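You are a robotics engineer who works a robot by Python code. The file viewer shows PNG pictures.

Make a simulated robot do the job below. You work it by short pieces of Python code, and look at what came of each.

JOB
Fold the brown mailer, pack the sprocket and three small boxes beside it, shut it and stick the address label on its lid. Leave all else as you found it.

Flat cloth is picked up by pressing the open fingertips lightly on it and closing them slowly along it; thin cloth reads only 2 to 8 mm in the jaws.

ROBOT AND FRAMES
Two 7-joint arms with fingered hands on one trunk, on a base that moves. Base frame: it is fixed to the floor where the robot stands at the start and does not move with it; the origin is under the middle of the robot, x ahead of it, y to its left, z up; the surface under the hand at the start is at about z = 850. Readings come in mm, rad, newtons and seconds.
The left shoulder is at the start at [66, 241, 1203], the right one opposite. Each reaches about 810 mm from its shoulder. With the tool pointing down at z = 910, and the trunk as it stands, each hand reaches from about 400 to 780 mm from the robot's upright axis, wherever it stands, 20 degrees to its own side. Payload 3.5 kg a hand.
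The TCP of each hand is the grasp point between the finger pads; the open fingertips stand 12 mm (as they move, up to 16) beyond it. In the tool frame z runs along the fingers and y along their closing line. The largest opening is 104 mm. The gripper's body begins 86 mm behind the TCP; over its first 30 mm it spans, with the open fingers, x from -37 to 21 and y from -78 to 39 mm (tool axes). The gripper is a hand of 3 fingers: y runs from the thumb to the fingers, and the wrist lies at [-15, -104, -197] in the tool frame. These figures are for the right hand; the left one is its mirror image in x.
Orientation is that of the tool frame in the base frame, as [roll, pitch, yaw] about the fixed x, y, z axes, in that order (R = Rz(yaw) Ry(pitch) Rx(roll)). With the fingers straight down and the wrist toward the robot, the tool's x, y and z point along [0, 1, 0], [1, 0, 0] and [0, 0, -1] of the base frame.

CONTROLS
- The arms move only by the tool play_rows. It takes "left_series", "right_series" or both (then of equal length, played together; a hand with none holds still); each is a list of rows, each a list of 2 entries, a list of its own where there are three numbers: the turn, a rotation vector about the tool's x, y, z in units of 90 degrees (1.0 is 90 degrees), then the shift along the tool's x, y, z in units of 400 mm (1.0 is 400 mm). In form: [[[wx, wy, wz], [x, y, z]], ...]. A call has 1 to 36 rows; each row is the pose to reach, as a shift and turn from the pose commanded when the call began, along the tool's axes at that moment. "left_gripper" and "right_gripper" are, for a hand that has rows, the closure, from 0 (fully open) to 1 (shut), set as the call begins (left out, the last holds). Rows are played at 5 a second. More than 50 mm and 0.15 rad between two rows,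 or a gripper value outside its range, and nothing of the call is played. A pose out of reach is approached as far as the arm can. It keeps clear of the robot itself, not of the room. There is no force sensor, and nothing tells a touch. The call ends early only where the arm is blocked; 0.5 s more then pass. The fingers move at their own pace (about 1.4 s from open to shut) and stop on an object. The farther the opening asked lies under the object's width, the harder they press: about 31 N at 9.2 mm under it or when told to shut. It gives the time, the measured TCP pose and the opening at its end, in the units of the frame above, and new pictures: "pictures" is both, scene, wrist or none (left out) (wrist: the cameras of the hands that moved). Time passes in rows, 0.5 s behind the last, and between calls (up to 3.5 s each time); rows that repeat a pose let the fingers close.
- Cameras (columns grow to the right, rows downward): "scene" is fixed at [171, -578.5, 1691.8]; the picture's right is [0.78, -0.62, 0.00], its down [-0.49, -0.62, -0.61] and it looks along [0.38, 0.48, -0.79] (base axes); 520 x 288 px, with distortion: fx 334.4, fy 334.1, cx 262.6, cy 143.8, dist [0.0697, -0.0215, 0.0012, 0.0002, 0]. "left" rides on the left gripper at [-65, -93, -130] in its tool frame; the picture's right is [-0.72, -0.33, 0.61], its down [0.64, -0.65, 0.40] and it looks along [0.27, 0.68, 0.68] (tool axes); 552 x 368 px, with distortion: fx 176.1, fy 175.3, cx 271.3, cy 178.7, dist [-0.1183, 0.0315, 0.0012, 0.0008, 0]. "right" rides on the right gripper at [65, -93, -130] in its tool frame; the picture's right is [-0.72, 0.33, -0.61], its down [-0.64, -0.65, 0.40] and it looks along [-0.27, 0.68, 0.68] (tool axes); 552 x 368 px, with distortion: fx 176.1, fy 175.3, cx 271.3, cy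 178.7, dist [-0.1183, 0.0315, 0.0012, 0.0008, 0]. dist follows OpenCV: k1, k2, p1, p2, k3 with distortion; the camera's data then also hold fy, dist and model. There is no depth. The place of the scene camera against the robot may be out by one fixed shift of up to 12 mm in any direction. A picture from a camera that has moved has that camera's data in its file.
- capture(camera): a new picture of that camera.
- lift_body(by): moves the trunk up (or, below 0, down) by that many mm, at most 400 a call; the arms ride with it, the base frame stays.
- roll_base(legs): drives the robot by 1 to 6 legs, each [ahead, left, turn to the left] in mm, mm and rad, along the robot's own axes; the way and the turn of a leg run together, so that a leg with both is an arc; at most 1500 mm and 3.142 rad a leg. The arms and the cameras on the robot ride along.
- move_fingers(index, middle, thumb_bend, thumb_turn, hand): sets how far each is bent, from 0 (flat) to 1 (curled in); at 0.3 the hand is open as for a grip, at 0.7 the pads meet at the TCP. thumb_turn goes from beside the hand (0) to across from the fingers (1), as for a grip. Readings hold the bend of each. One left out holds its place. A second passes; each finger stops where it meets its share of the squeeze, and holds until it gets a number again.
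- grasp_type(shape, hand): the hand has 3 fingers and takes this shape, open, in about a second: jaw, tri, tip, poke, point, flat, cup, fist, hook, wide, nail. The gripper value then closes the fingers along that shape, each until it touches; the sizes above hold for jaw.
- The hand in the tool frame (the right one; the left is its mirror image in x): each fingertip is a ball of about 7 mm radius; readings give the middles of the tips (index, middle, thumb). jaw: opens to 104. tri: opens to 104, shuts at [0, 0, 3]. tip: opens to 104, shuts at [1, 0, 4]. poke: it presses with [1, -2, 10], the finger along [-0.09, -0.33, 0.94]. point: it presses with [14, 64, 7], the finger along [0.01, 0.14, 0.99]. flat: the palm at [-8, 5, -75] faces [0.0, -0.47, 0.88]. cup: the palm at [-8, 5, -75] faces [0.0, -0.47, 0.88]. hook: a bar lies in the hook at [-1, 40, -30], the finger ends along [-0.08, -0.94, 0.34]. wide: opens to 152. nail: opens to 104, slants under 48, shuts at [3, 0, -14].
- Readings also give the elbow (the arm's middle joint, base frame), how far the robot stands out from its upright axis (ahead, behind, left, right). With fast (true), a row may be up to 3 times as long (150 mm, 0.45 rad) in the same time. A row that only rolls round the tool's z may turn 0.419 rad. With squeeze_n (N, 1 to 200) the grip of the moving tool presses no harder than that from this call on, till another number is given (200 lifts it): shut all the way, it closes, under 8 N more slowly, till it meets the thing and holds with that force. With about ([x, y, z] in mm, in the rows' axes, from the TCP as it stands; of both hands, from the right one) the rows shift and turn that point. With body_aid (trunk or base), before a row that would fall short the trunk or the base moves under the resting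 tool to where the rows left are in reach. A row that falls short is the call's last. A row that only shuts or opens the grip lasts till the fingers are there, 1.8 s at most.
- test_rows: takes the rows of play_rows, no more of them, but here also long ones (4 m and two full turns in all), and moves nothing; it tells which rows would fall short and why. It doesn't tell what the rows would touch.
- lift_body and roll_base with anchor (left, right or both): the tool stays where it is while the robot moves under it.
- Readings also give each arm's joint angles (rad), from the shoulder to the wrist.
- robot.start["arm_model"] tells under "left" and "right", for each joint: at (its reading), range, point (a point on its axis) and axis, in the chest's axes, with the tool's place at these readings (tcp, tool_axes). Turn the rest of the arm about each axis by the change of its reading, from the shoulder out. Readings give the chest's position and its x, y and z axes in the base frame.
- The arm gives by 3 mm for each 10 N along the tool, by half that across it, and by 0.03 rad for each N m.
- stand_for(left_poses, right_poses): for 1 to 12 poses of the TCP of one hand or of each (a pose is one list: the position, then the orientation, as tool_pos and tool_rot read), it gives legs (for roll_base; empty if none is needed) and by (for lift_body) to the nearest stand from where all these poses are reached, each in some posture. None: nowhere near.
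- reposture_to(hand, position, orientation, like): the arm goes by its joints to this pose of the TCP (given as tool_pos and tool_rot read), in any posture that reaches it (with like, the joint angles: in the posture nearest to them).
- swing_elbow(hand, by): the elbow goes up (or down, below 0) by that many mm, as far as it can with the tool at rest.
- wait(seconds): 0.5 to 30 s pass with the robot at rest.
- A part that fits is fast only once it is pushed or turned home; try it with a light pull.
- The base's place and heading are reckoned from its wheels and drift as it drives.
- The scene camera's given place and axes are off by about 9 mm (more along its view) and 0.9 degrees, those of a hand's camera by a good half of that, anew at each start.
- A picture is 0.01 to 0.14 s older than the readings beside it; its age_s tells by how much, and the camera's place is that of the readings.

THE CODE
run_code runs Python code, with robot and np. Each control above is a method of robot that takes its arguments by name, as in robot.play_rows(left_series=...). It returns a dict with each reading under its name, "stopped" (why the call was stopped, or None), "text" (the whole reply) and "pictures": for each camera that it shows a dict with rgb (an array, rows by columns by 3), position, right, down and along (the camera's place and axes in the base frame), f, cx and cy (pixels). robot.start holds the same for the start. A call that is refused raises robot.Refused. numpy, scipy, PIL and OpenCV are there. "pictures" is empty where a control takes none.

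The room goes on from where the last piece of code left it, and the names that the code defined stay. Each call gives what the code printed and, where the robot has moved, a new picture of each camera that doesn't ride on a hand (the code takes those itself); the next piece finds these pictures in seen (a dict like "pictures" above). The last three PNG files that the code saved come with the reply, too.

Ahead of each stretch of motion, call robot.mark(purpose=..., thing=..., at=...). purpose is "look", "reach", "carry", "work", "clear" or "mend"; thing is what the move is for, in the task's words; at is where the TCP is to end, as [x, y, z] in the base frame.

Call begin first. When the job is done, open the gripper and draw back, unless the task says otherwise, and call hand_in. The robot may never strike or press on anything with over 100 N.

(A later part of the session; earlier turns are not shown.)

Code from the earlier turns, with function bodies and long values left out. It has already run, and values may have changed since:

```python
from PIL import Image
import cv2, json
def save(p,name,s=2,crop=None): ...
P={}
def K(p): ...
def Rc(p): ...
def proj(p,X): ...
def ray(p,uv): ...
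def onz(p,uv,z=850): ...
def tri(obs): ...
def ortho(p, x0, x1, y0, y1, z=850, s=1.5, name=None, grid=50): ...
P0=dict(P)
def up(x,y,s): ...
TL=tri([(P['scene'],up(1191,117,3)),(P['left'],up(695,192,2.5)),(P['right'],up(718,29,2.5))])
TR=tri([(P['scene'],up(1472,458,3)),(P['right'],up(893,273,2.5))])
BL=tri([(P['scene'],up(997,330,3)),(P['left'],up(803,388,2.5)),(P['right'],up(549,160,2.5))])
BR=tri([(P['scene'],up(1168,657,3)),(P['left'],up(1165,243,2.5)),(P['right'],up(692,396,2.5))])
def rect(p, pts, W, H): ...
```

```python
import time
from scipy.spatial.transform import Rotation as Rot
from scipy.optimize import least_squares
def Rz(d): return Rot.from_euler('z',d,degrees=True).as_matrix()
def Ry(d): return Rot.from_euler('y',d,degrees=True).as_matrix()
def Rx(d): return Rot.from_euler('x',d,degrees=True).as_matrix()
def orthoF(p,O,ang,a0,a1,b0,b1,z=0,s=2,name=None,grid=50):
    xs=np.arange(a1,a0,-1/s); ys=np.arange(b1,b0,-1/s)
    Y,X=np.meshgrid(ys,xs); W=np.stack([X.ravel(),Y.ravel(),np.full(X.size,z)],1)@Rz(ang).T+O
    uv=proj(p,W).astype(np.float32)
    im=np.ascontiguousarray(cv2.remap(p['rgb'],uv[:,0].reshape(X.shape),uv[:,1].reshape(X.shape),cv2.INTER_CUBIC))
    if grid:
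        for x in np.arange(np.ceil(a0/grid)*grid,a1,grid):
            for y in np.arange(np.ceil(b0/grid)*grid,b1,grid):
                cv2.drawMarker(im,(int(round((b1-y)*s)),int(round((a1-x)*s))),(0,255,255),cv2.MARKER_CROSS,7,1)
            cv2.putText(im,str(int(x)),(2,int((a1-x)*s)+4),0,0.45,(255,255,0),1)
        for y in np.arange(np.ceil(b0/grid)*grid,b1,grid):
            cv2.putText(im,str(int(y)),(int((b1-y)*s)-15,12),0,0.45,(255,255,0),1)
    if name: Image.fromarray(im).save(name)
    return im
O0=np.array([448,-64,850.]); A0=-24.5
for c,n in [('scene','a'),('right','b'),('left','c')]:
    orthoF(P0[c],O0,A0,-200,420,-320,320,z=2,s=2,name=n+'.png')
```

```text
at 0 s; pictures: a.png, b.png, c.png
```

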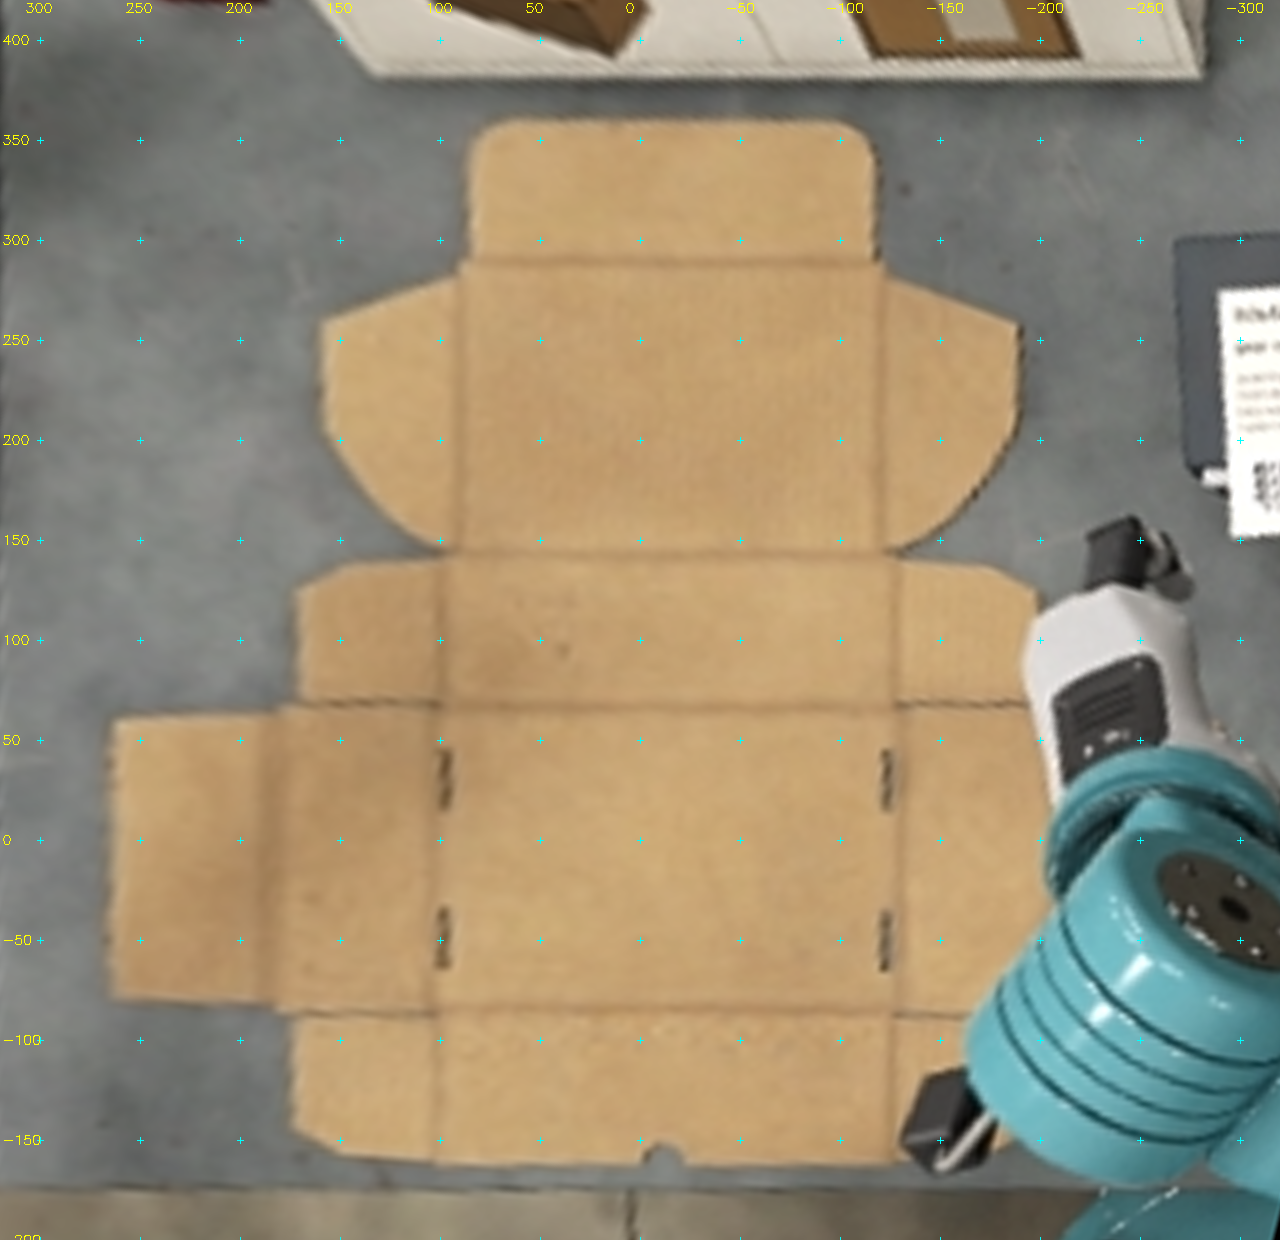

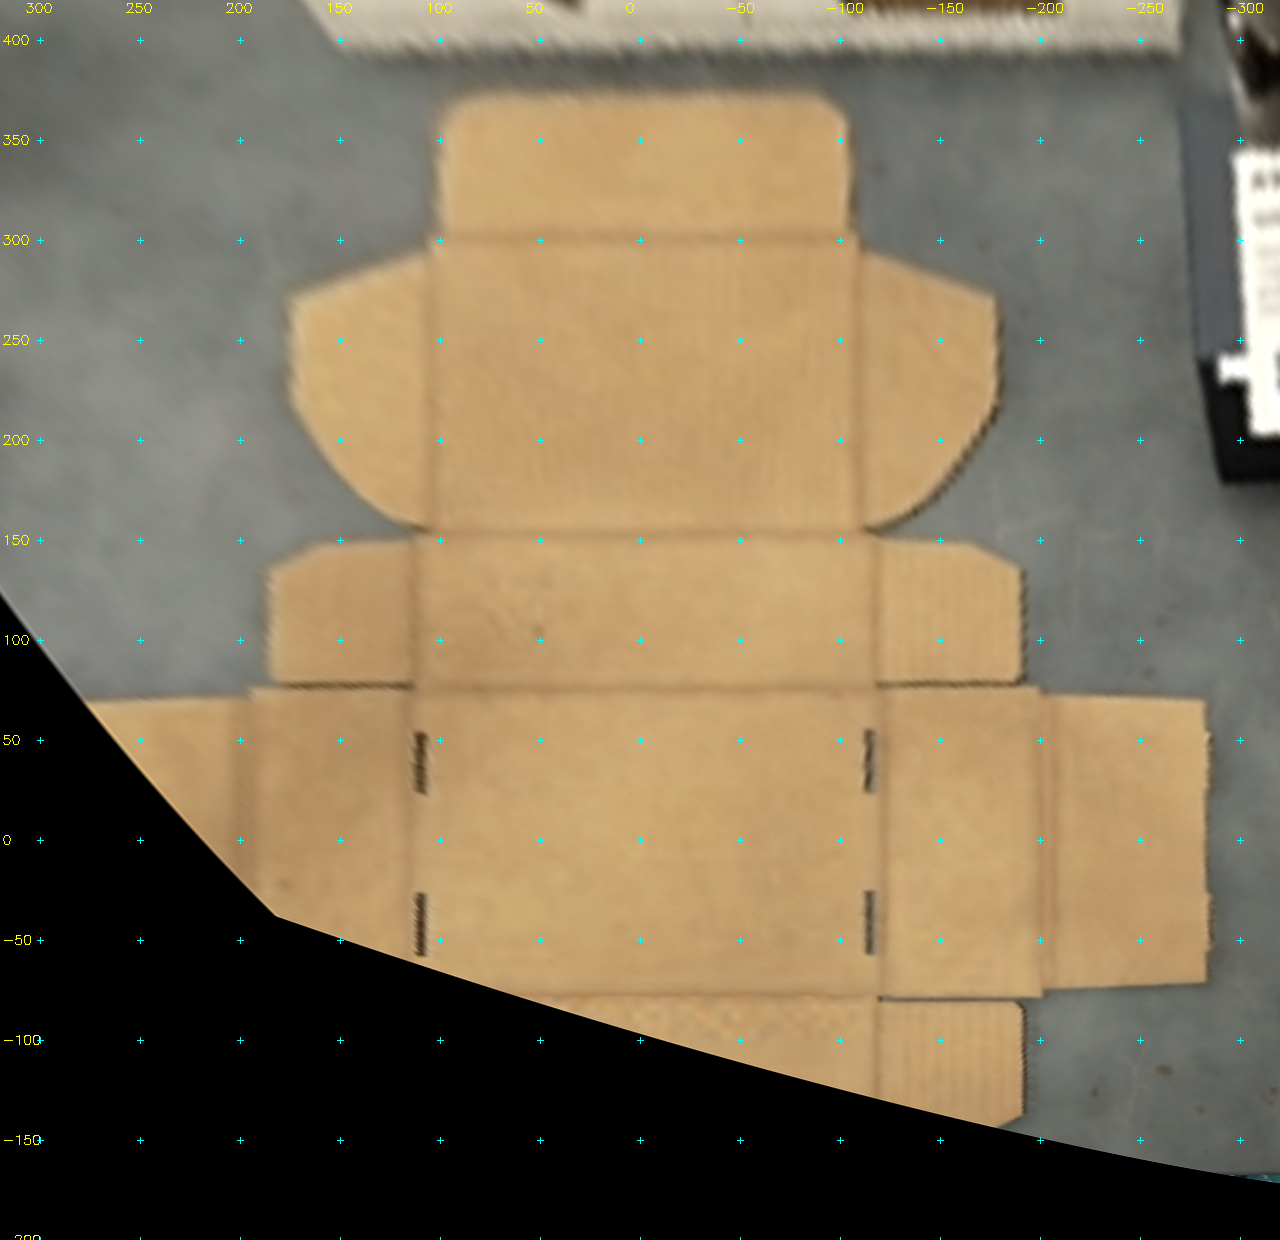

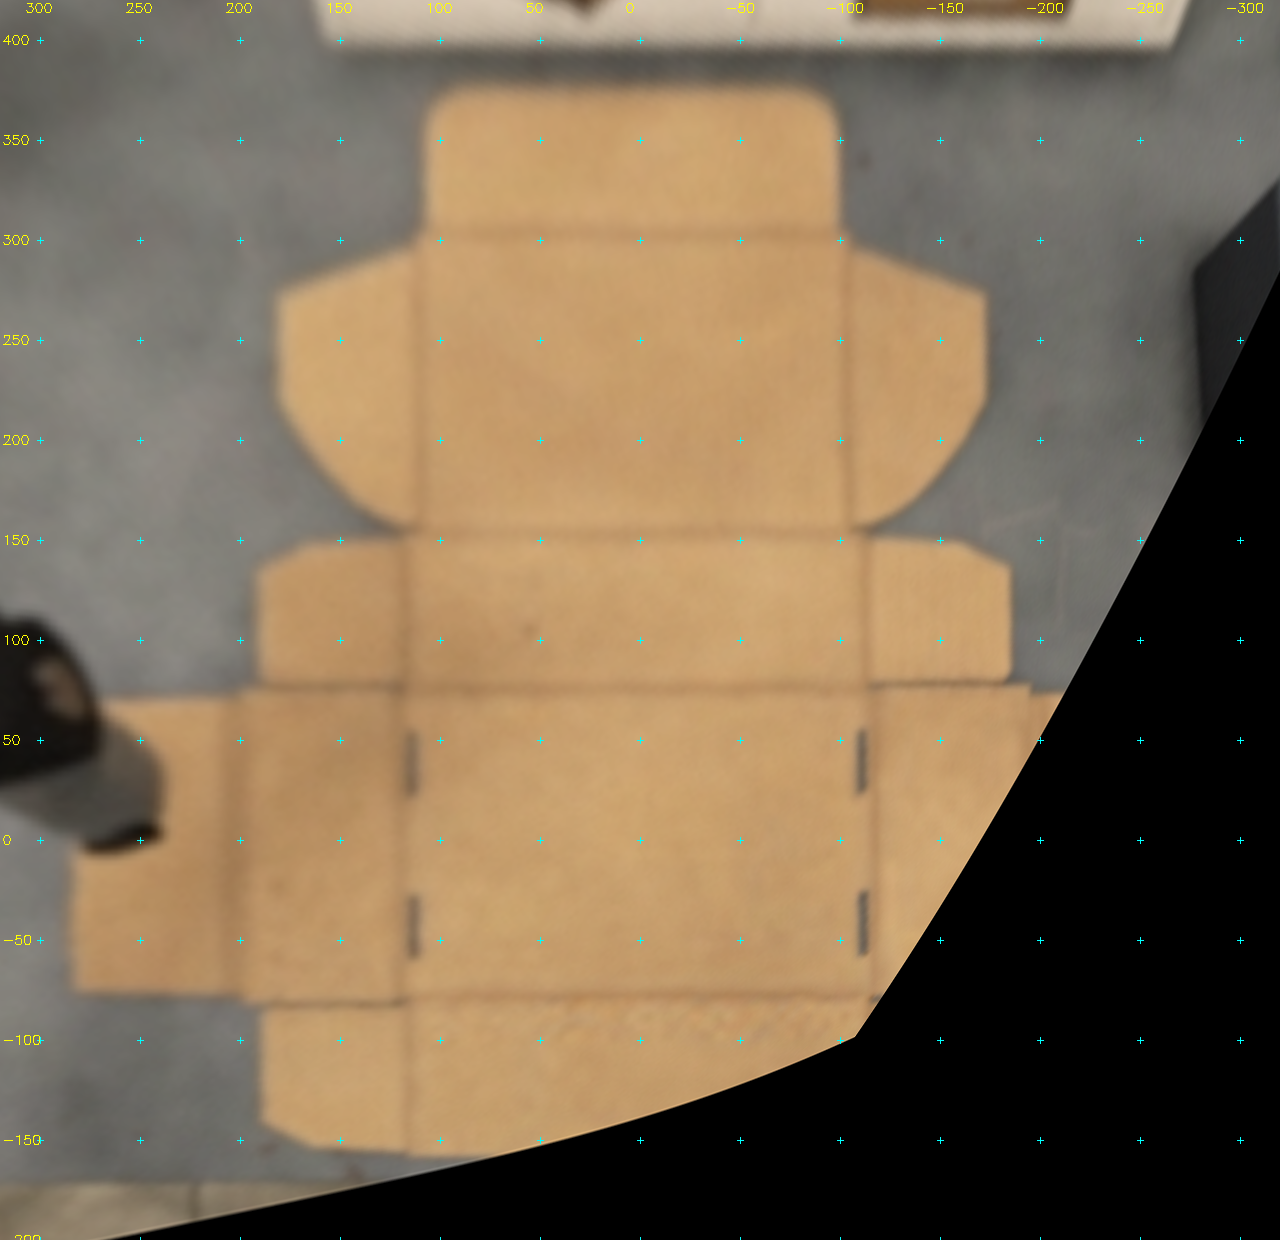

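```python
AM=robot.start['arm_model']
def fk(h,q,full=False):
    m=AM[h]; R=np.eye(3); t=np.zeros(3); pts=[]; axs=[]
    for i in range(7):
        p=np.array(m['point'][i]); ax=np.array(m['axis'][i]); ax=ax/np.linalg.norm(ax)
        pts.append(R@p+t); axs.append(R@ax)
        Ri=Rot.from_rotvec(ax*(q[i]-m['at'][i])).as_matrix()
        t=R@(p-Ri@p)+t; R=R@Ri
    T=np.array(m['tool_axes']).T
    if full: return R@np.array(m['tcp'])+t, R@T, np.array(pts), np.array(axs)
    return R@np.array(m['tcp'])+t, R@T
S=robot.start
def chest(S): return np.array(S['chest position']), np.array(S['chest axes']).T
for h in ['left','right']:
    p,R,pts,axs=fk(h,S[h+'_joint angles'],True); c,C=chest(S)
    print(h,C@p+c,S[h+'_tool_pos'],np.round(C@R,3).tolist()); print(np.round((pts-p)@R,0).tolist(), np.round(axs[-1]@R,3))
def ik(h,pos,R,c,C,q0=None,n=8,seed=0,marg=0.08):
    pl=C.T@(np.array(pos)-c); Rl=C.T@R; rg=np.array(AM[h]['range']); lo=rg[:,0]+marg; hi=rg[:,1]-marg
    rs=np.random.RandomState(seed); out=[]
    for k in range(n):
        s=np.clip(q0,lo+1e-3,hi-1e-3) if (k==0 and q0 is not None) else lo+(hi-lo)*rs.uniform(.15,.85,7)
        q=s.copy()
        for it in range(80):
            p,Rr,pts,axs=fk(h,q,True)
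            e=np.r_[(pl-p)/300,Rot.from_matrix(Rl@Rr.T).as_rotvec()]
            if np.linalg.norm(e)<1e-3: break
            J=np.r_[np.cross(axs,p-pts).T/300,axs.T]
            w=np.ones(7)
            for _ in range(3):
                Jw=J*w; dq=w*(Jw.T@np.linalg.solve(Jw@Jw.T+1e-3*np.eye(6),e))
                bad=((q<=lo+1e-6)&(dq<0))|((q>=hi-1e-6)&(dq>0))
                if not bad.any(): break
                w[bad]=0
            dq*=min(1,0.4/max(1e-9,np.abs(dq).max())); q=np.clip(q+dq,lo,hi)
        out.append((np.linalg.norm(e),q,C@pts[3]+c))
        if k==0 and q0 is not None and out[0][0]<2e-3: break
    out.sort(key=lambda x:x[0]); return out
RD=np.array([[0,1,0],[1,0,0],[0,0,-1.]]).T
def ori(yaw=0,pitch=0,roll=0):
    # yaw about up; pitch>0: fingers tip forward (along tool y); roll>0: fingers tip to the left of tool y
    return Rz(yaw)@Rx(roll)@Ry(-pitch)@RD
print(np.round(ori(0,20,0),2),np.round(ori(0,0,20),2))
save(P0['right'],'a.png',6,(215,120,400,300))
save(P0['scene'],'b.png',10,(180,0,290,70))
```

```text
left [ 537.3931838   -10.41884327 1227.53396895] [536.5, -11.9, 1226.1] [[-0.001, 1.0, 0.001], [1.0, 0.001, 0.002], [0.002, 0.001, -1.0]]
[[185.0, -471.0, 23.0], [252.0, -471.0, 23.0], [249.0, -381.0, 16.0], [221.0, -172.0, -20.0], [158.0, -131.0, -76.0], [15.0, -104.0, -197.0], [15.0, -71.0, -153.0]] [ 0.    -0.602 -0.799]
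right [ 329.63970382 -406.34015407 1089.12195984] [329.5, -407.5, 1087.7] [[-0.001, 1.0, 0.001], [1.0, 0.001, 0.001], [0.001, 0.001, -1.0]]
[[234.0, -263.0, -115.0], [167.0, -263.0, -115.0], [85.0, -276.0, -78.0], [-116.0, -284.0, -7.0], [-100.0, -217.0, -71.0], [-15.0, -104.0, -197.0], [-15.0, -71.0, -153.0]] [0.    0.602 0.799]
[[ 0.    0.94  0.34]
 [ 1.    0.    0.  ]
 [ 0.    0.34 -0.94]] [[ 0.    1.    0.  ]
 [ 0.94  0.    0.34]
 [ 0.34  0.   -0.94]]
at 0 s; pictures: a.png, b.png
```

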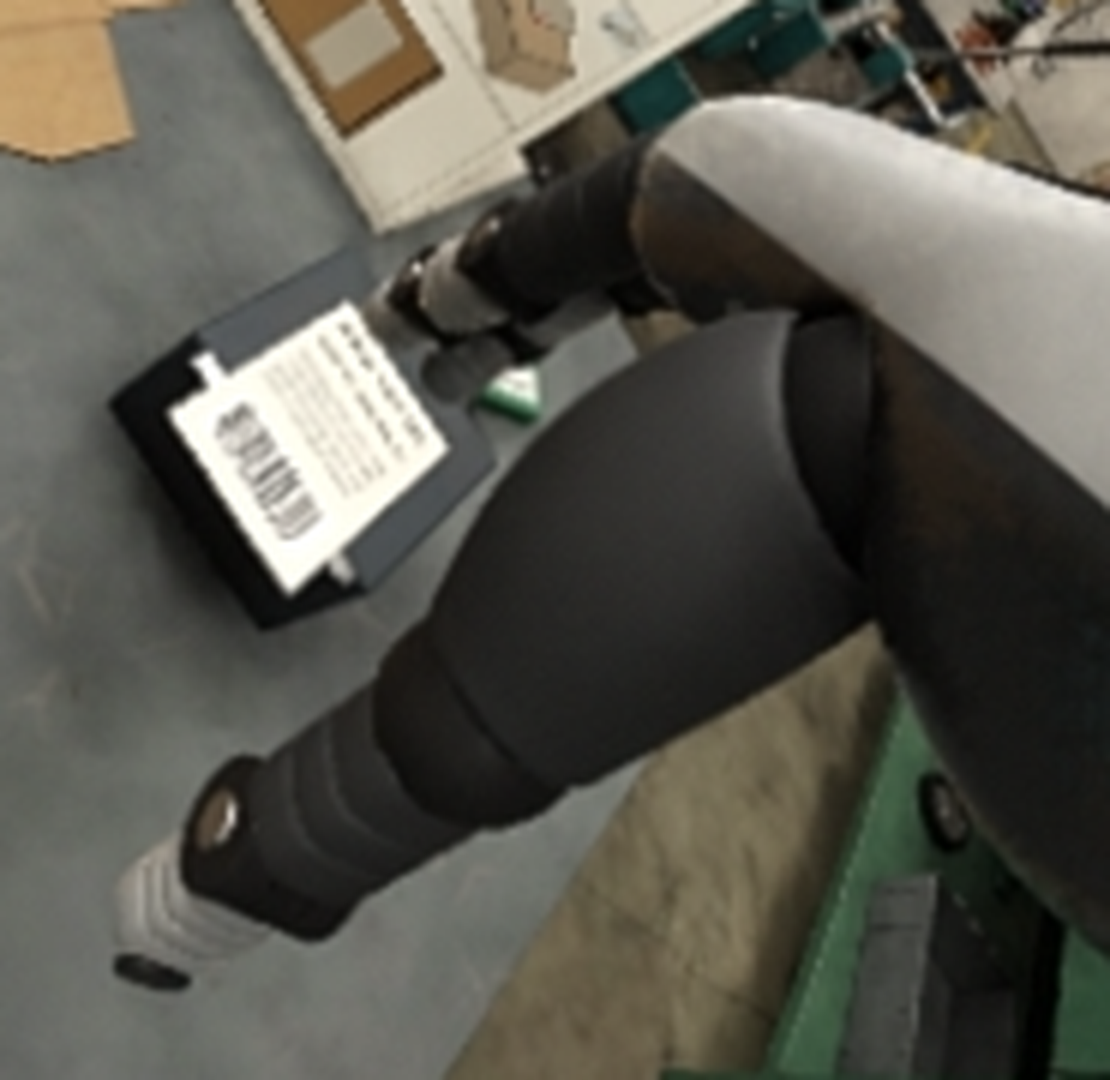

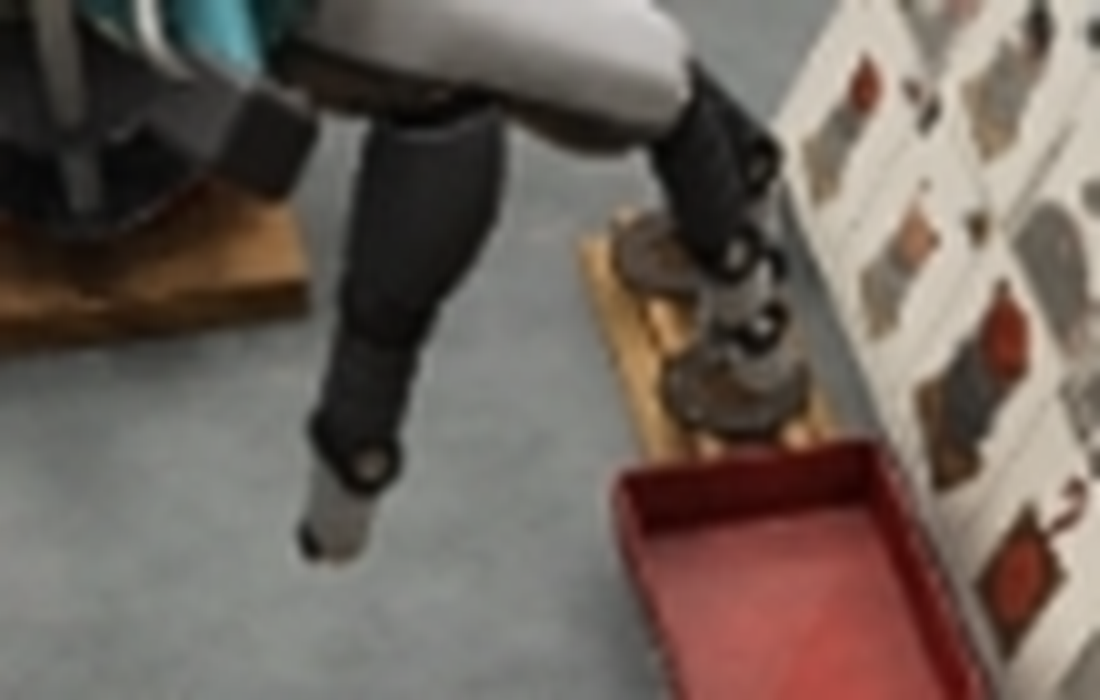

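```python
c0,C0=chest(S)
rg=np.array(AM['right']['range'])
def margin(q): return np.min(np.minimum(q-rg[:,0],rg[:,1]-q))
tests={'hold90':((0,-50,10),(90,0,0)),'hold45':((0,-50,10),(45,0,0)),'hold0':((0,-50,10),(0,0,0)),'front':((-100,-20,20),(10,25,0)),'front0':((-100,-20,20),(10,0,0)),
'side':((0,-225,30),(90,30,0)),'side0':((0,-110,40),(90,0,0)),'sideB':((0,-110,40),(90,-25,0)),'back':((120,-130,30),(90,45,0)),'back2':((120,-130,30),(90,30,-30)),'top':((76,-50,290),(30,30,0)),'top0':((76,-50,290),(30,0,0)),'far':((375,0,10),(20,-10,0)),'horiz':((0,-110,60),(90,70,0))}
for X0 in [480,560]:
  for lift in [0,150]:
    s=''
    for k,(p,o) in tests.items():
        r=ik('right',np.array(p)+[X0,0,850],ori(*o),c0+[0,0,lift],C0,n=6,marg=0.02)
        ok=[x for x in r if x[0]<2e-3]
        s+=' %s:%s'%(k,('%.2f'%max(margin(x[1]) for x in ok)) if ok else 'NO(%.2f)'%r[0][0])
    print(X0,lift,s)
```

```text
480 0  hold90:0.60 hold45:0.66 hold0:0.39 front:0.25 front0:0.24 side:0.32 side0:0.54 sideB:0.36 back:NO(0.11) back2:0.68 top:0.45 top0:0.53 far:NO(0.62) horiz:0.41
480 150  hold90:0.48 hold45:0.13 hold0:0.18 front:0.02 front0:0.05 side:0.16 side0:0.66 sideB:0.46 back:NO(0.33) back2:NO(0.11) top:0.49 top0:0.69 far:NO(0.71) horiz:NO(0.20)
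560 0  hold90:0.58 hold45:0.71 hold0:0.60 front:0.44 front0:0.36 side:0.35 side0:0.54 sideB:0.67 back:NO(0.34) back2:NO(0.10) top:0.81 top0:0.22 far:NO(0.86) horiz:NO(0.09)
560 150  hold90:NO(0.05) hold45:0.25 hold0:0.26 front:0.46 front0:0.24 side:NO(0.21) side0:0.49 sideB:0.40 back:NO(0.49) back2:NO(0.34) top:0.73 top0:0.63 far:NO(0.99) horiz:NO(0.33)
at 0 s; pictures: none, as the robot has not moved
```

```python
FR={'O':O0.copy(),'A':A0}
def W2B(p): return np.array(p,float)@Rz(FR['A']).T+FR['O']
def B2W(p): return (np.array(p,float)-FR['O'])@Rz(FR['A'])
def meas(h,S_=None):
    S_=S_ or S
    return np.array(S_[h+'_tool_pos'],float),Rot.from_euler('xyz',S_[h+'_tool_rot']).as_matrix()
CMD={}
def resync(hs=('left','right')):
    for h in hs: CMD[h]=meas(h)
LOG=[]
def upd(r):
    global S
    S=dict(S); S.update({k:v for k,v in r.items()}); return r
def snap(cs=('scene','left','right')):
    for c in cs:
        r=robot.capture(camera=c); p=dict(r['pictures'][c]); p['cam']=c
        if c!='scene': p['tool']=meas(c)
        P[c]=p
    LOG.append((dict(P),dict(S)))
for c in P0:
    P0[c]['cam']=c
    if c!='scene': P0[c]['tool']=meas(c,robot.start)
robot.mark(purpose='reach',thing='brown mailer',at=[448,-64,860])
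r=upd(robot.roll_base(legs=[[-105.4,156.5,-0.4306]]))
print(r['text']); resync(); snap(); P1=dict(P)
for c,n in [('scene','a'),('right','b'),('left','c')]:
    save(P[c],n+'.png',2)
```

```text
clock: 2.0
left_tool_pos: [419.8, -61.5, 1225.5]
left_tool_rot: [3.142, 0.002, 1.144]
left_opening: 103.7
left_shape: jaw
left_bend: [0.3, 0.3, 0.3, 0.97]
left_fingertips: [[-5.9, 58.3, 2.9], [11.3, 58.8, 4.7], [0.0, -58.9, 2.6]]
left_joint angles: [1.784, -0.028, -0.874, 1.351, 0.785, -2.011, 0.986]
left_elbow: [353.3, 211.9, 1245.8]
right_tool_pos: [65.4, -335.4, 1088.6]
right_tool_rot: [3.141, 0.002, 1.143]
right_opening: 103.6
right_shape: jaw
right_bend: [0.3, 0.3, 0.3, 0.97]
right_fingertips: [[5.7, 57.1, 3.0], [-10.9, 58.8, 3.8], [0.2, -57.4, 2.2]]
right_joint angles: [-0.199, 1.122, 1.004, 2.438, 1.398, -1.747, 0.475]
right_elbow: [-238.9, -325.0, 1096.6]
trunk travel left (down, up): [-300.0, 454.0]
robot x, y, heading: [-68.6, 172.0, -0.428]
stands out: [612.0, 240.0, 304.0, 593.0]
chest position: [-23.9, 150.7, 1207.0]
chest axes: [[0.9029, -0.4106, -0.1271], [0.414, 0.9103, -0.0002], [0.1158, -0.0525, 0.9919]]
at 2 s; pictures: scene, a.png, b.png, c.png
```

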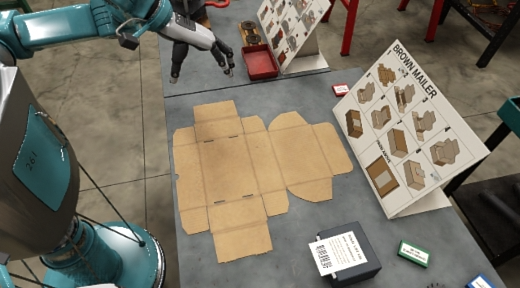

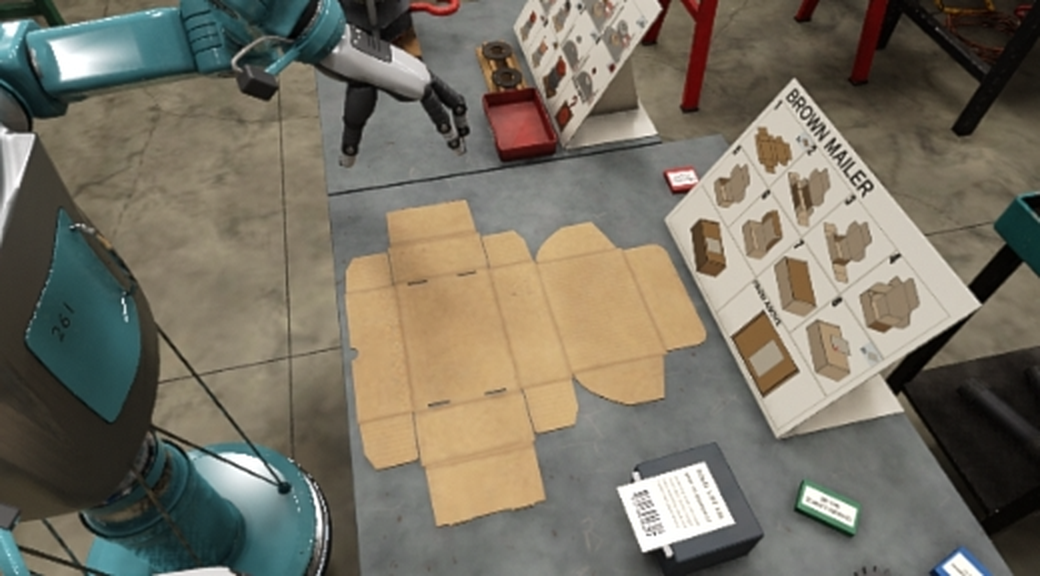

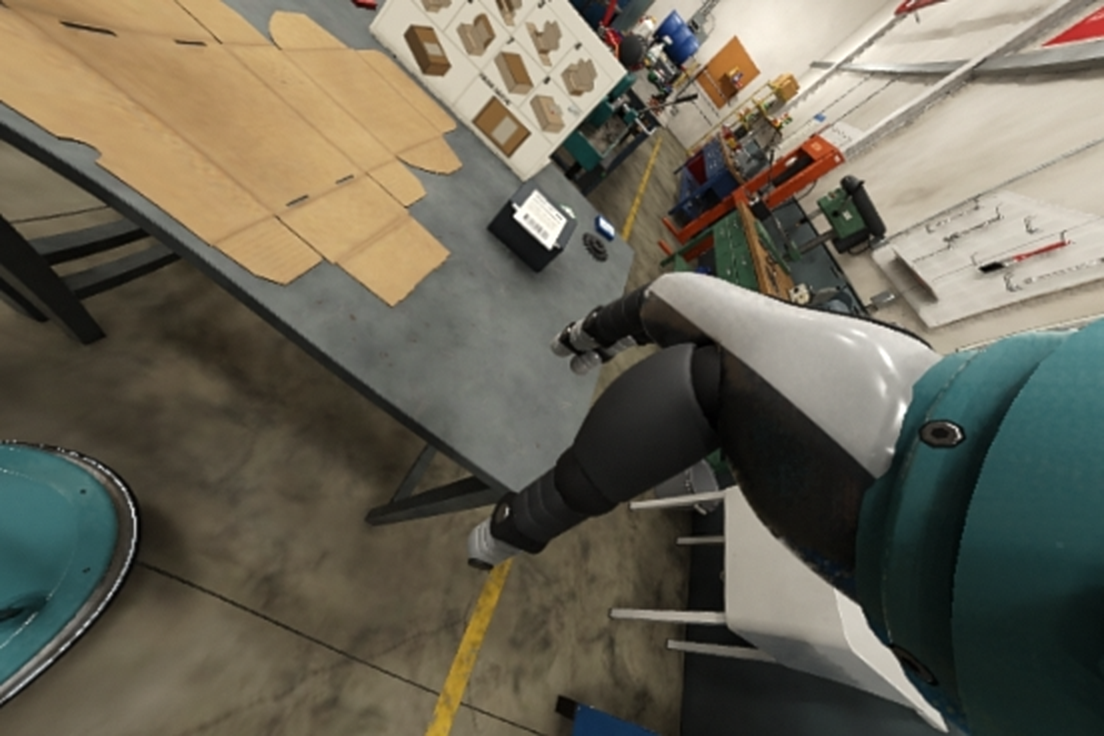

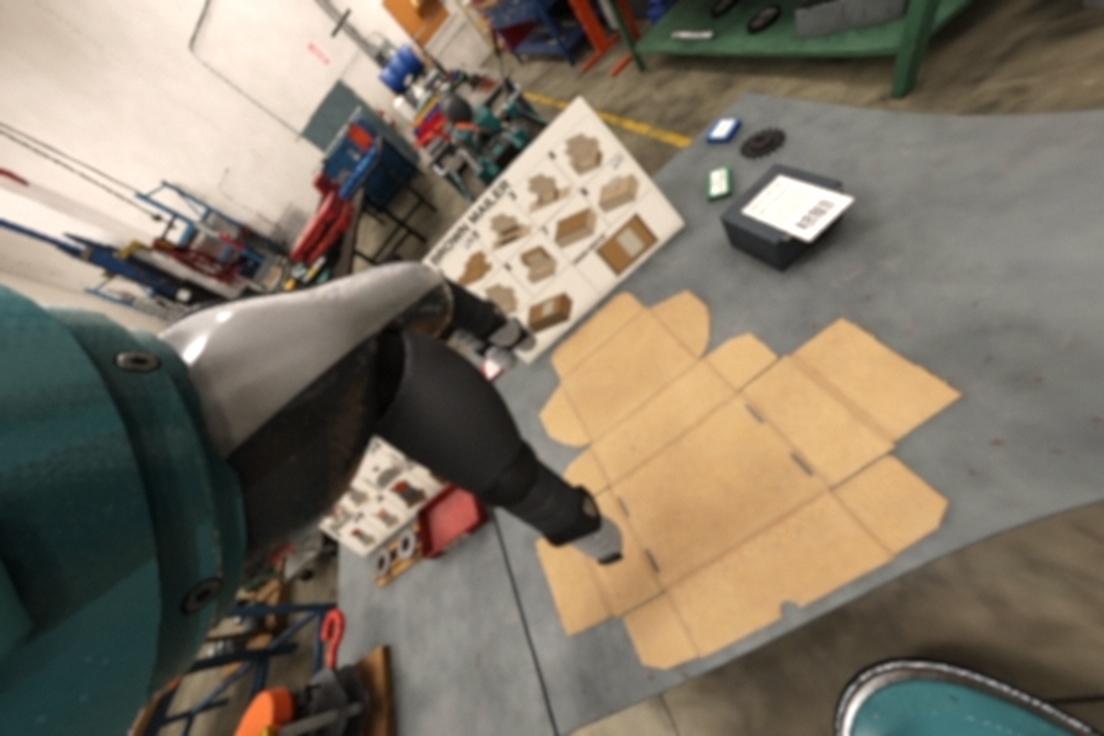

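```python
for c,n in [('scene','a'),('right','b'),('left','c')]:
    orthoF(P1[c],O0,A0,-200,420,-320,320,z=2,s=2,name=n+'.png')
```

```text
at 2 s; pictures: a.png, b.png, c.png
```

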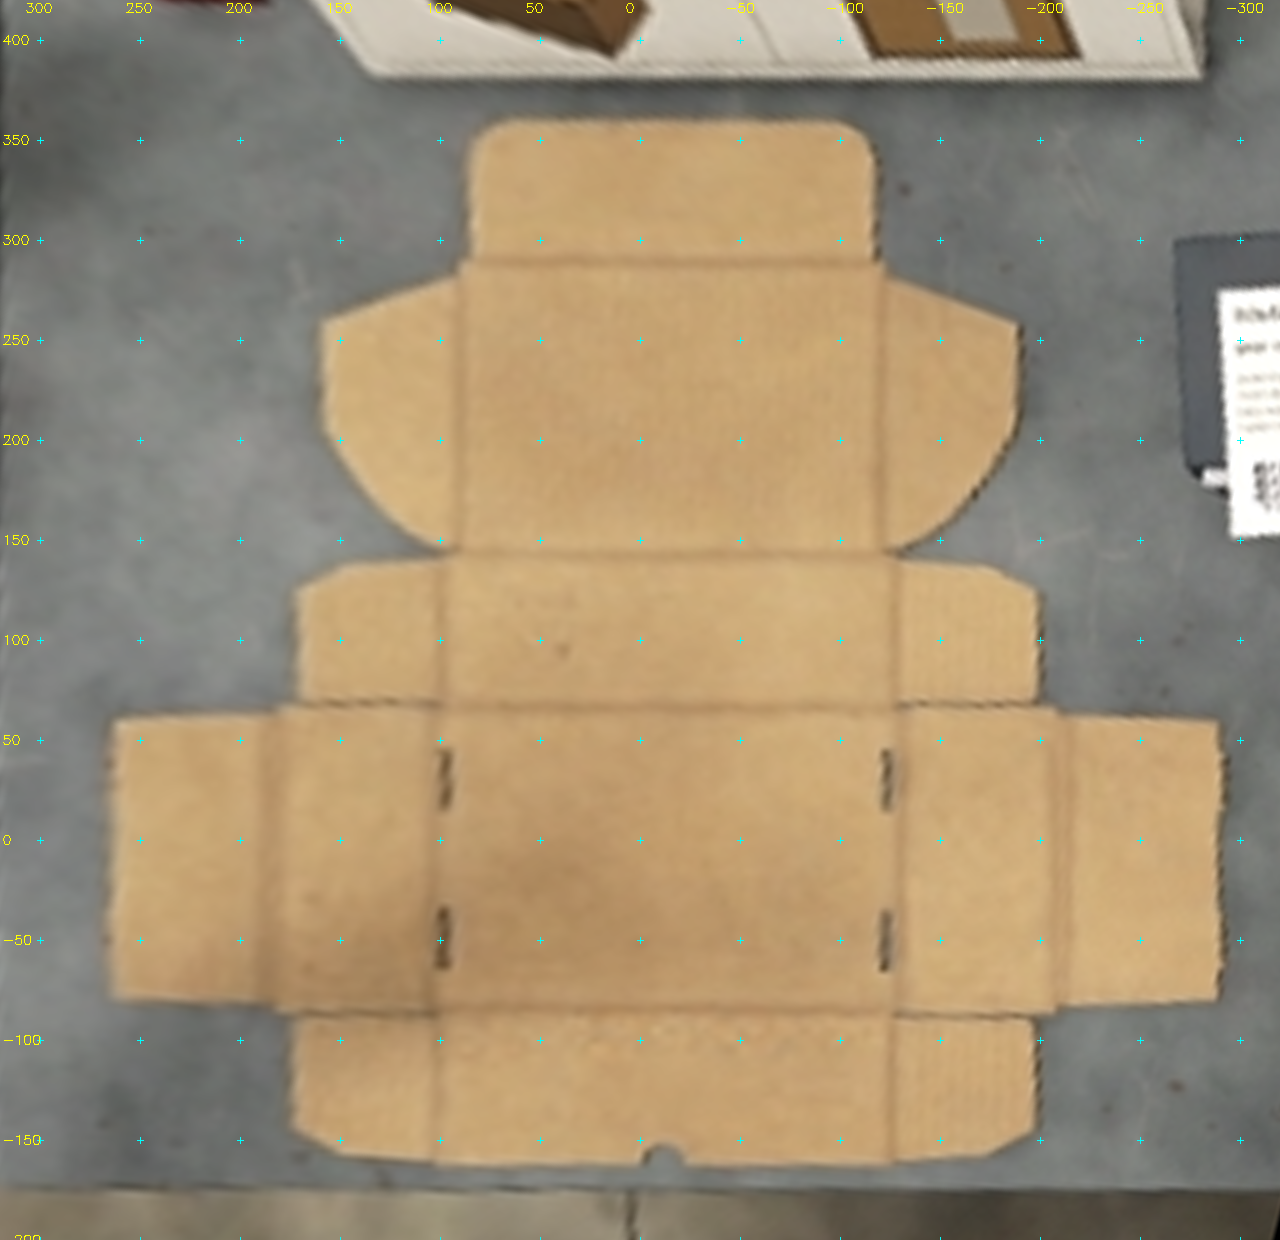

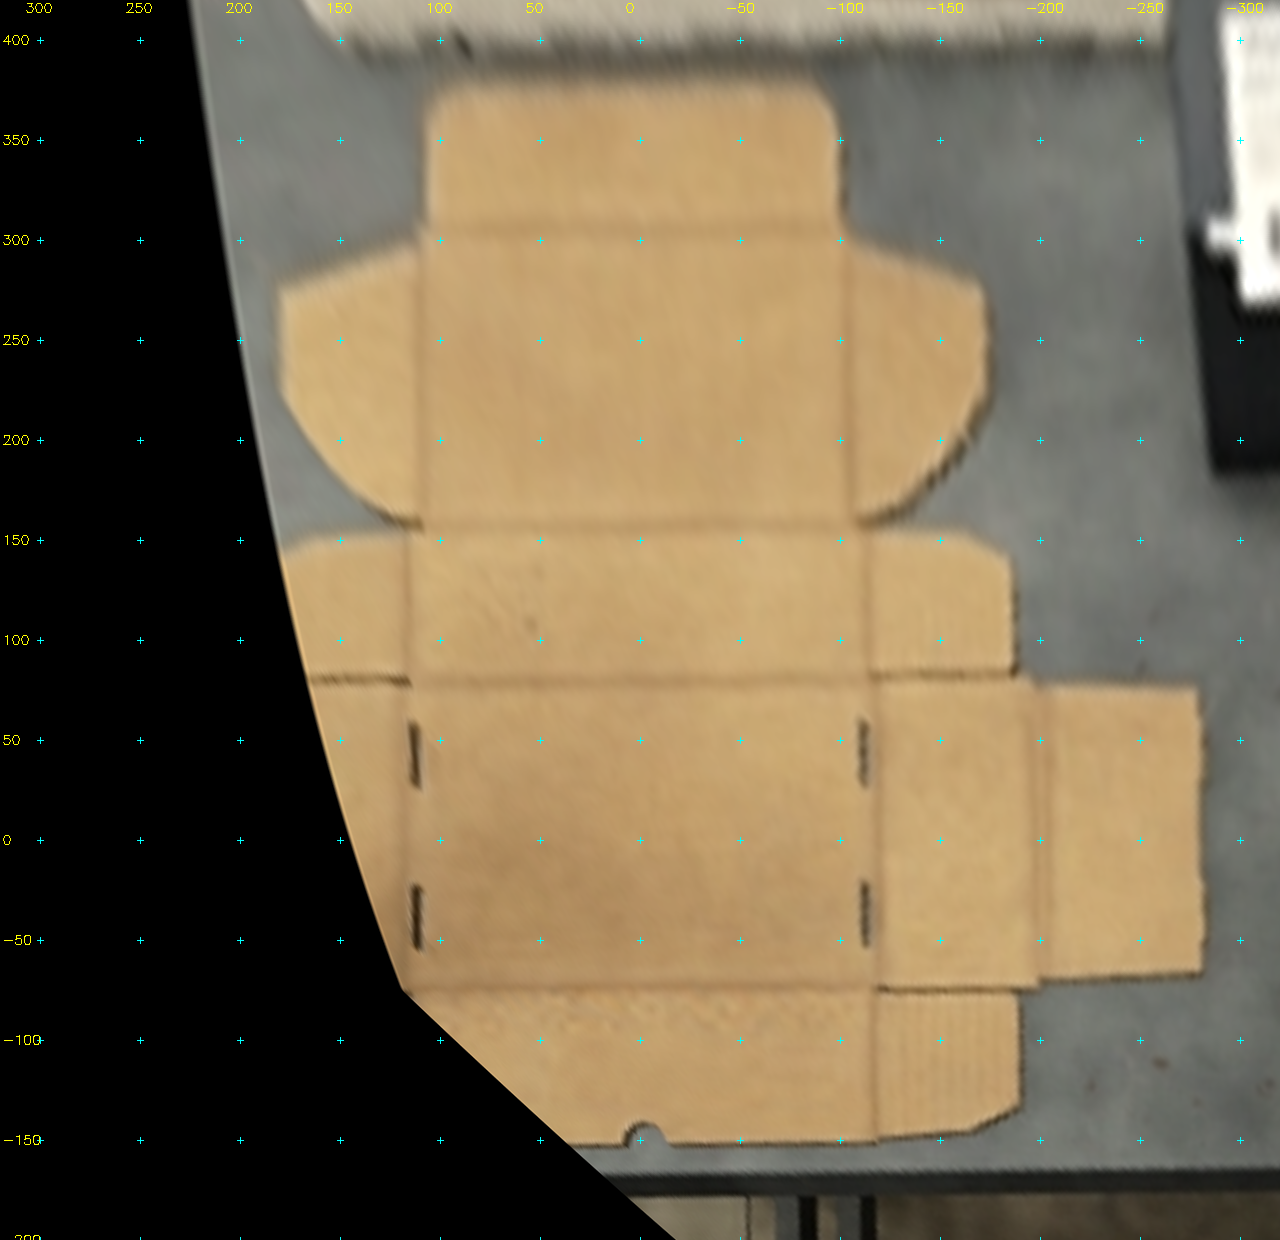

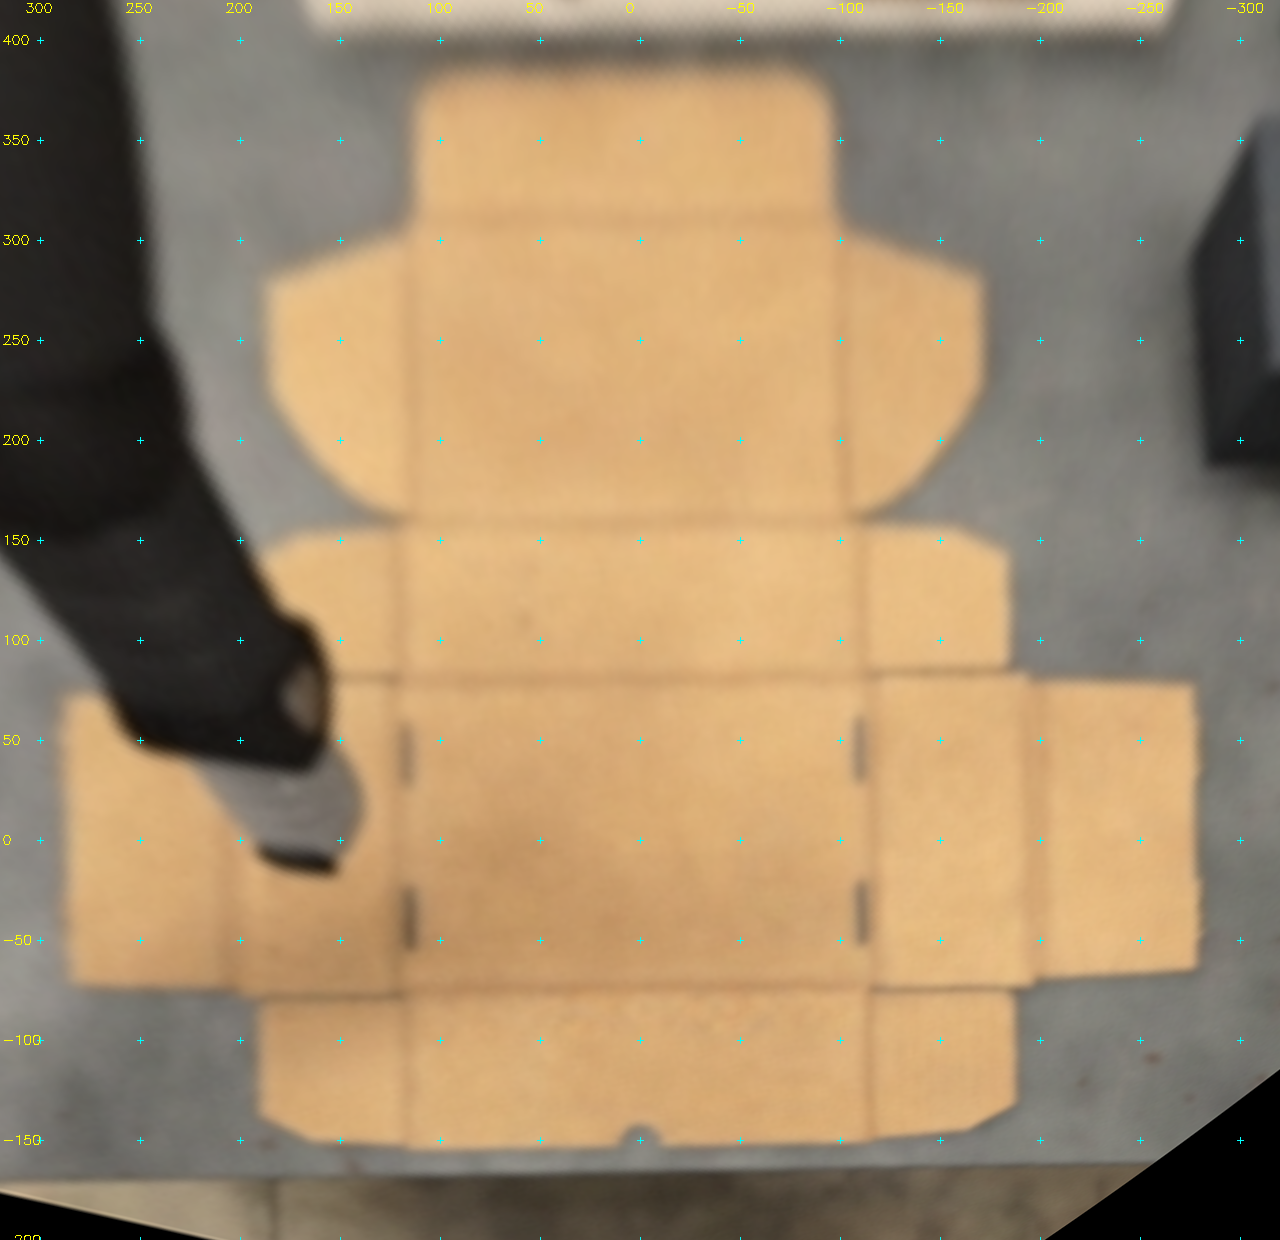

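```python
def o2px(p,xy,O=O0,A=A0,a1=420,b1=320,s=2,z=2):
    return proj(p,np.array([a1-xy[1]/s,b1-xy[0]/s,z])@Rz(A).T+O)[0]
views=[(P1['scene'],0),(P0['right'],0),(P0['left'],0),(P1['right'],1),(P1['left'],1)]
N=None
F={'slotLB':[(445,780),(421,762),(412,763),(415,755),(406,753)],
'slotLF':[(444,938),(420,924),(413,927),(417,917),(410,918)],
'slotRB':[(886,780),(869,761),(861,762),(864,753),(859,749)],
'slotRF':[(885,941),(869,923),(862,923),(865,915),(861,912)],
'dustL':[(321,323),(288,299),(277,295),(278,291),(266,283)],
'dustR':[(1020,325),(997,298),(987,295),(984,287),(982,277)],
'innerLF':[(111,998),N,(74,992),N,(69,987)],
'innerRB':[(1218,721),(1205,701),N,(1198,690),(1194,685)],
'innerRF':[(1218,999),(1207,981),N,(1201,972),(1197,968)],
'frontL':[(435,1164),N,(408,1156),N,(406,1149)],
'frontR':[(893,1163),N,N,(878,1141),(872,1141)],
'notch':[(662,1144),N,N,(645,1122),(640,1125)],
'spot':[(563,649),(538,631),(530,630),(531,624),(525,620)]}
OBS=[]  # (name, picture, epoch, pixel, sigma)
for k,v in F.items():
    for (p,e),xy in zip(views,v):
        if xy: OBS.append((k,p,e,o2px(p,xy),0.4))
flat=list(F)
for k,l in {'cTL':[(0,up(1191,117,3)),(2,up(695,192,2.5)),(1,up(718,29,2.5)),(4,up(423,262,2))],'cTR':[(0,up(1472,458,3)),(1,up(893,273,2.5)),(3,up(628,72,2)),(4,up(580,96,2))]}.items():
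    for i,uv in l: OBS.append((k,views[i][0],views[i][1],np.array(uv),0.8))
def corr(p,x,drift=None):
    q=dict(p); R=Rc(p); R2=Rot.from_rotvec(np.radians(x[3:6])).as_matrix()@R; pos=p['position']+R.T@x[:3]
    if drift is not None:
        D=Rz(drift[2]); pos=D@(pos-O0)+O0+[drift[0],drift[1],0]; R2=R2@D.T
    q['position']=pos; q['right'],q['down'],q['along']=R2; return q
ci={'scene':0,'left':6,'right':12}
def unpack(x):
    pts={k:np.array([x[22+2*i],x[23+2*i],x[21]]) for i,k in enumerate(flat)}
    j=22+2*len(flat); pts['cTL']=x[j:j+3]; pts['cTR']=x[j+3:j+6]; return pts
def res(x):
    pts=unpack(x); r=[]
    for k,p,e,uv,sg in OBS:
        q=corr(p,x[ci[p['cam']]:ci[p['cam']]+6],x[18:21] if e==1 else None)
        r+=list((proj(q,pts[k])[0]-uv)/sg)
    r+=list(x[0:3]/8)+list(x[3:6]/0.6)+list(x[6:9]/3)+list(x[9:12]/0.35)+list(x[12:15]/3)+list(x[15:18]/0.35)+[x[18]/4,x[19]/4,x[20]/0.4,(x[21]-852.5)/3]
    return np.array(r)
x0=np.r_[np.zeros(21),852.5,np.concatenate([onz(P1['left'],o2px(P1['left'],F[k][4]),852)[0][:2] for k in flat]),TL[0],TR[0]]
sol=least_squares(res,x0); x=sol.x
print(np.round(x[:22],2),np.sqrt(np.mean(sol.fun**2)))
cov=np.linalg.inv(sol.jac.T@sol.jac); print(np.round(np.sqrt(np.diag(cov))[:22],2))
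for k,v in unpack(x).items(): print(k,np.round(B2W(v),1))
CAL={c:x[i:i+6].copy() for c,i in ci.items()}; DR1=x[18:21].copy()
```

```text
[ 2.2000e+00 -6.5400e+00 -4.8900e+00 -2.0000e-01 -2.0000e-01  6.3000e-01
  2.0400e+00  1.8000e-01  1.7800e+00 -1.0000e-02 -5.6000e-01  1.3000e-01
  1.7000e-01 -2.2000e-01 -1.1300e+00  1.0000e-01 -1.0000e-01  1.5000e-01
 -2.3300e+00 -8.2000e-01 -4.2000e-01  8.5301e+02] 0.483163180643679
[4.14 4.28 4.47 0.23 0.24 0.21 2.47 2.29 1.97 0.21 0.2  0.2  2.2  2.21
 2.07 0.17 0.16 0.17 1.55 1.26 0.09 2.51]
slotLB [ 38.3 107.    3. ]
slotLF [-42.6 106.5   3. ]
slotRB [  38.8 -115.8    3. ]
slotRF [ -41.8 -115.8    3. ]
dustL [269.2 173.1   3. ]
dustR [ 270.5 -179.1    3. ]
innerLF [-74.7 274.5   3. ]
innerRB [  69.4 -283.2    3. ]
innerRF [ -70.9 -284.     3. ]
frontL [-156.6  109.9    3. ]
frontR [-155.  -121.3    3. ]
notch [-145.4   -6.     3. ]
spot [103.8  48.7   3. ]
cTL [543.1 145.7 263.2]
cTR [ 545.  -271.7  262.6]
at 2 s; pictures: none, as the robot has not moved
```

```python
OT=np.array([-1.8,-4.5,0])@Rz(A0).T+O0; AT=A0+0.17
def setdrift(d):
    FR['O']=Rz(-d[2])@(OT-O0-[d[0],d[1],0])+O0; FR['A']=AT-d[2]
setdrift(DR1); print(OT,FR)
def camW(p,fr=None):
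    q=corr(p,CAL[p['cam']]); fr=fr or FR
    O,A=(OT,AT) if p['cam']=='scene' else (fr['O'],fr['A'])
    q['position']=(q['position']-O)@Rz(A); q['right'],q['down'],q['along']=Rc(q)@Rz(A); return q
def toW(pose): return B2W(pose[0]),Rz(FR['A']).T@pose[1]
def toB(pose): return W2B(pose[0]),Rz(FR['A'])@pose[1]
def cur(h): return toW(meas(h))
def cmd(h): return toW(CMD[h])
V={}
def snap(cs=('scene','left','right')):
    for c in cs:
        r=robot.capture(camera=c); p=dict(r['pictures'][c]); p['cam']=c
        if c!='scene': p['tool']=meas(c)
        P[c]=p; V[c]=camW(p)
    LOG.append((dict(P),dict(S),dict(FR),dict(V)))
def plane(p,O,U,Vv,u0,u1,v0,v1,s=3,grid=20,name=None):
    us=np.arange(u0,u1,1/s); vs=np.arange(v0,v1,1/s); A,B=np.meshgrid(us,vs)
    X=np.array(O)+A.reshape(-1,1)*np.array(U)+B.reshape(-1,1)*np.array(Vv); uv=proj(p,X).astype(np.float32)
    im=np.ascontiguousarray(cv2.remap(p['rgb'],uv[:,0].reshape(A.shape),uv[:,1].reshape(A.shape),cv2.INTER_CUBIC))
    if grid:
        for u in np.arange(np.ceil(u0/grid)*grid,u1,grid):
            for v in np.arange(np.ceil(v0/grid)*grid,v1,grid):
                cv2.drawMarker(im,(int(round((u-u0)*s)),int(round((v-v0)*s))),(0,255,255),cv2.MARKER_CROSS,5,1)
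            cv2.putText(im,str(int(u)),(int((u-u0)*s)-12,12),0,0.4,(255,255,0),1)
        for v in np.arange(np.ceil(v0/grid)*grid,v1,grid): cv2.putText(im,str(int(v)),(2,int((v-v0)*s)+4),0,0.4,(255,255,0),1)
    if name: Image.fromarray(im).save(name)
    return im
snap()
pl,Rl=cur('left'); print(pl,cur('right')[0],B2W(S['chest position']))
plane(V['scene'],pl,Rl[:,1],Rl[:,2],-200,100,-220,40,s=4,name='a.png')
pr,Rr=cur('right')
plane(V['right'],pr,Rr[:,1],Rr[:,2],-120,100,-140,40,s=4,name='b.png')
```

```text
[444.49595012 -67.34837788 850.        ] {'O': array([446.84813065, -66.53516834, 850.        ]), 'A': np.float64(-23.906997952246858)}
[-26.76804015  -6.35816942 375.5       ] [-239.76323803 -400.38052371  238.6       ] [-518.39530079    7.8251519   357.        ]
at 2 s; pictures: a.png, b.png
```

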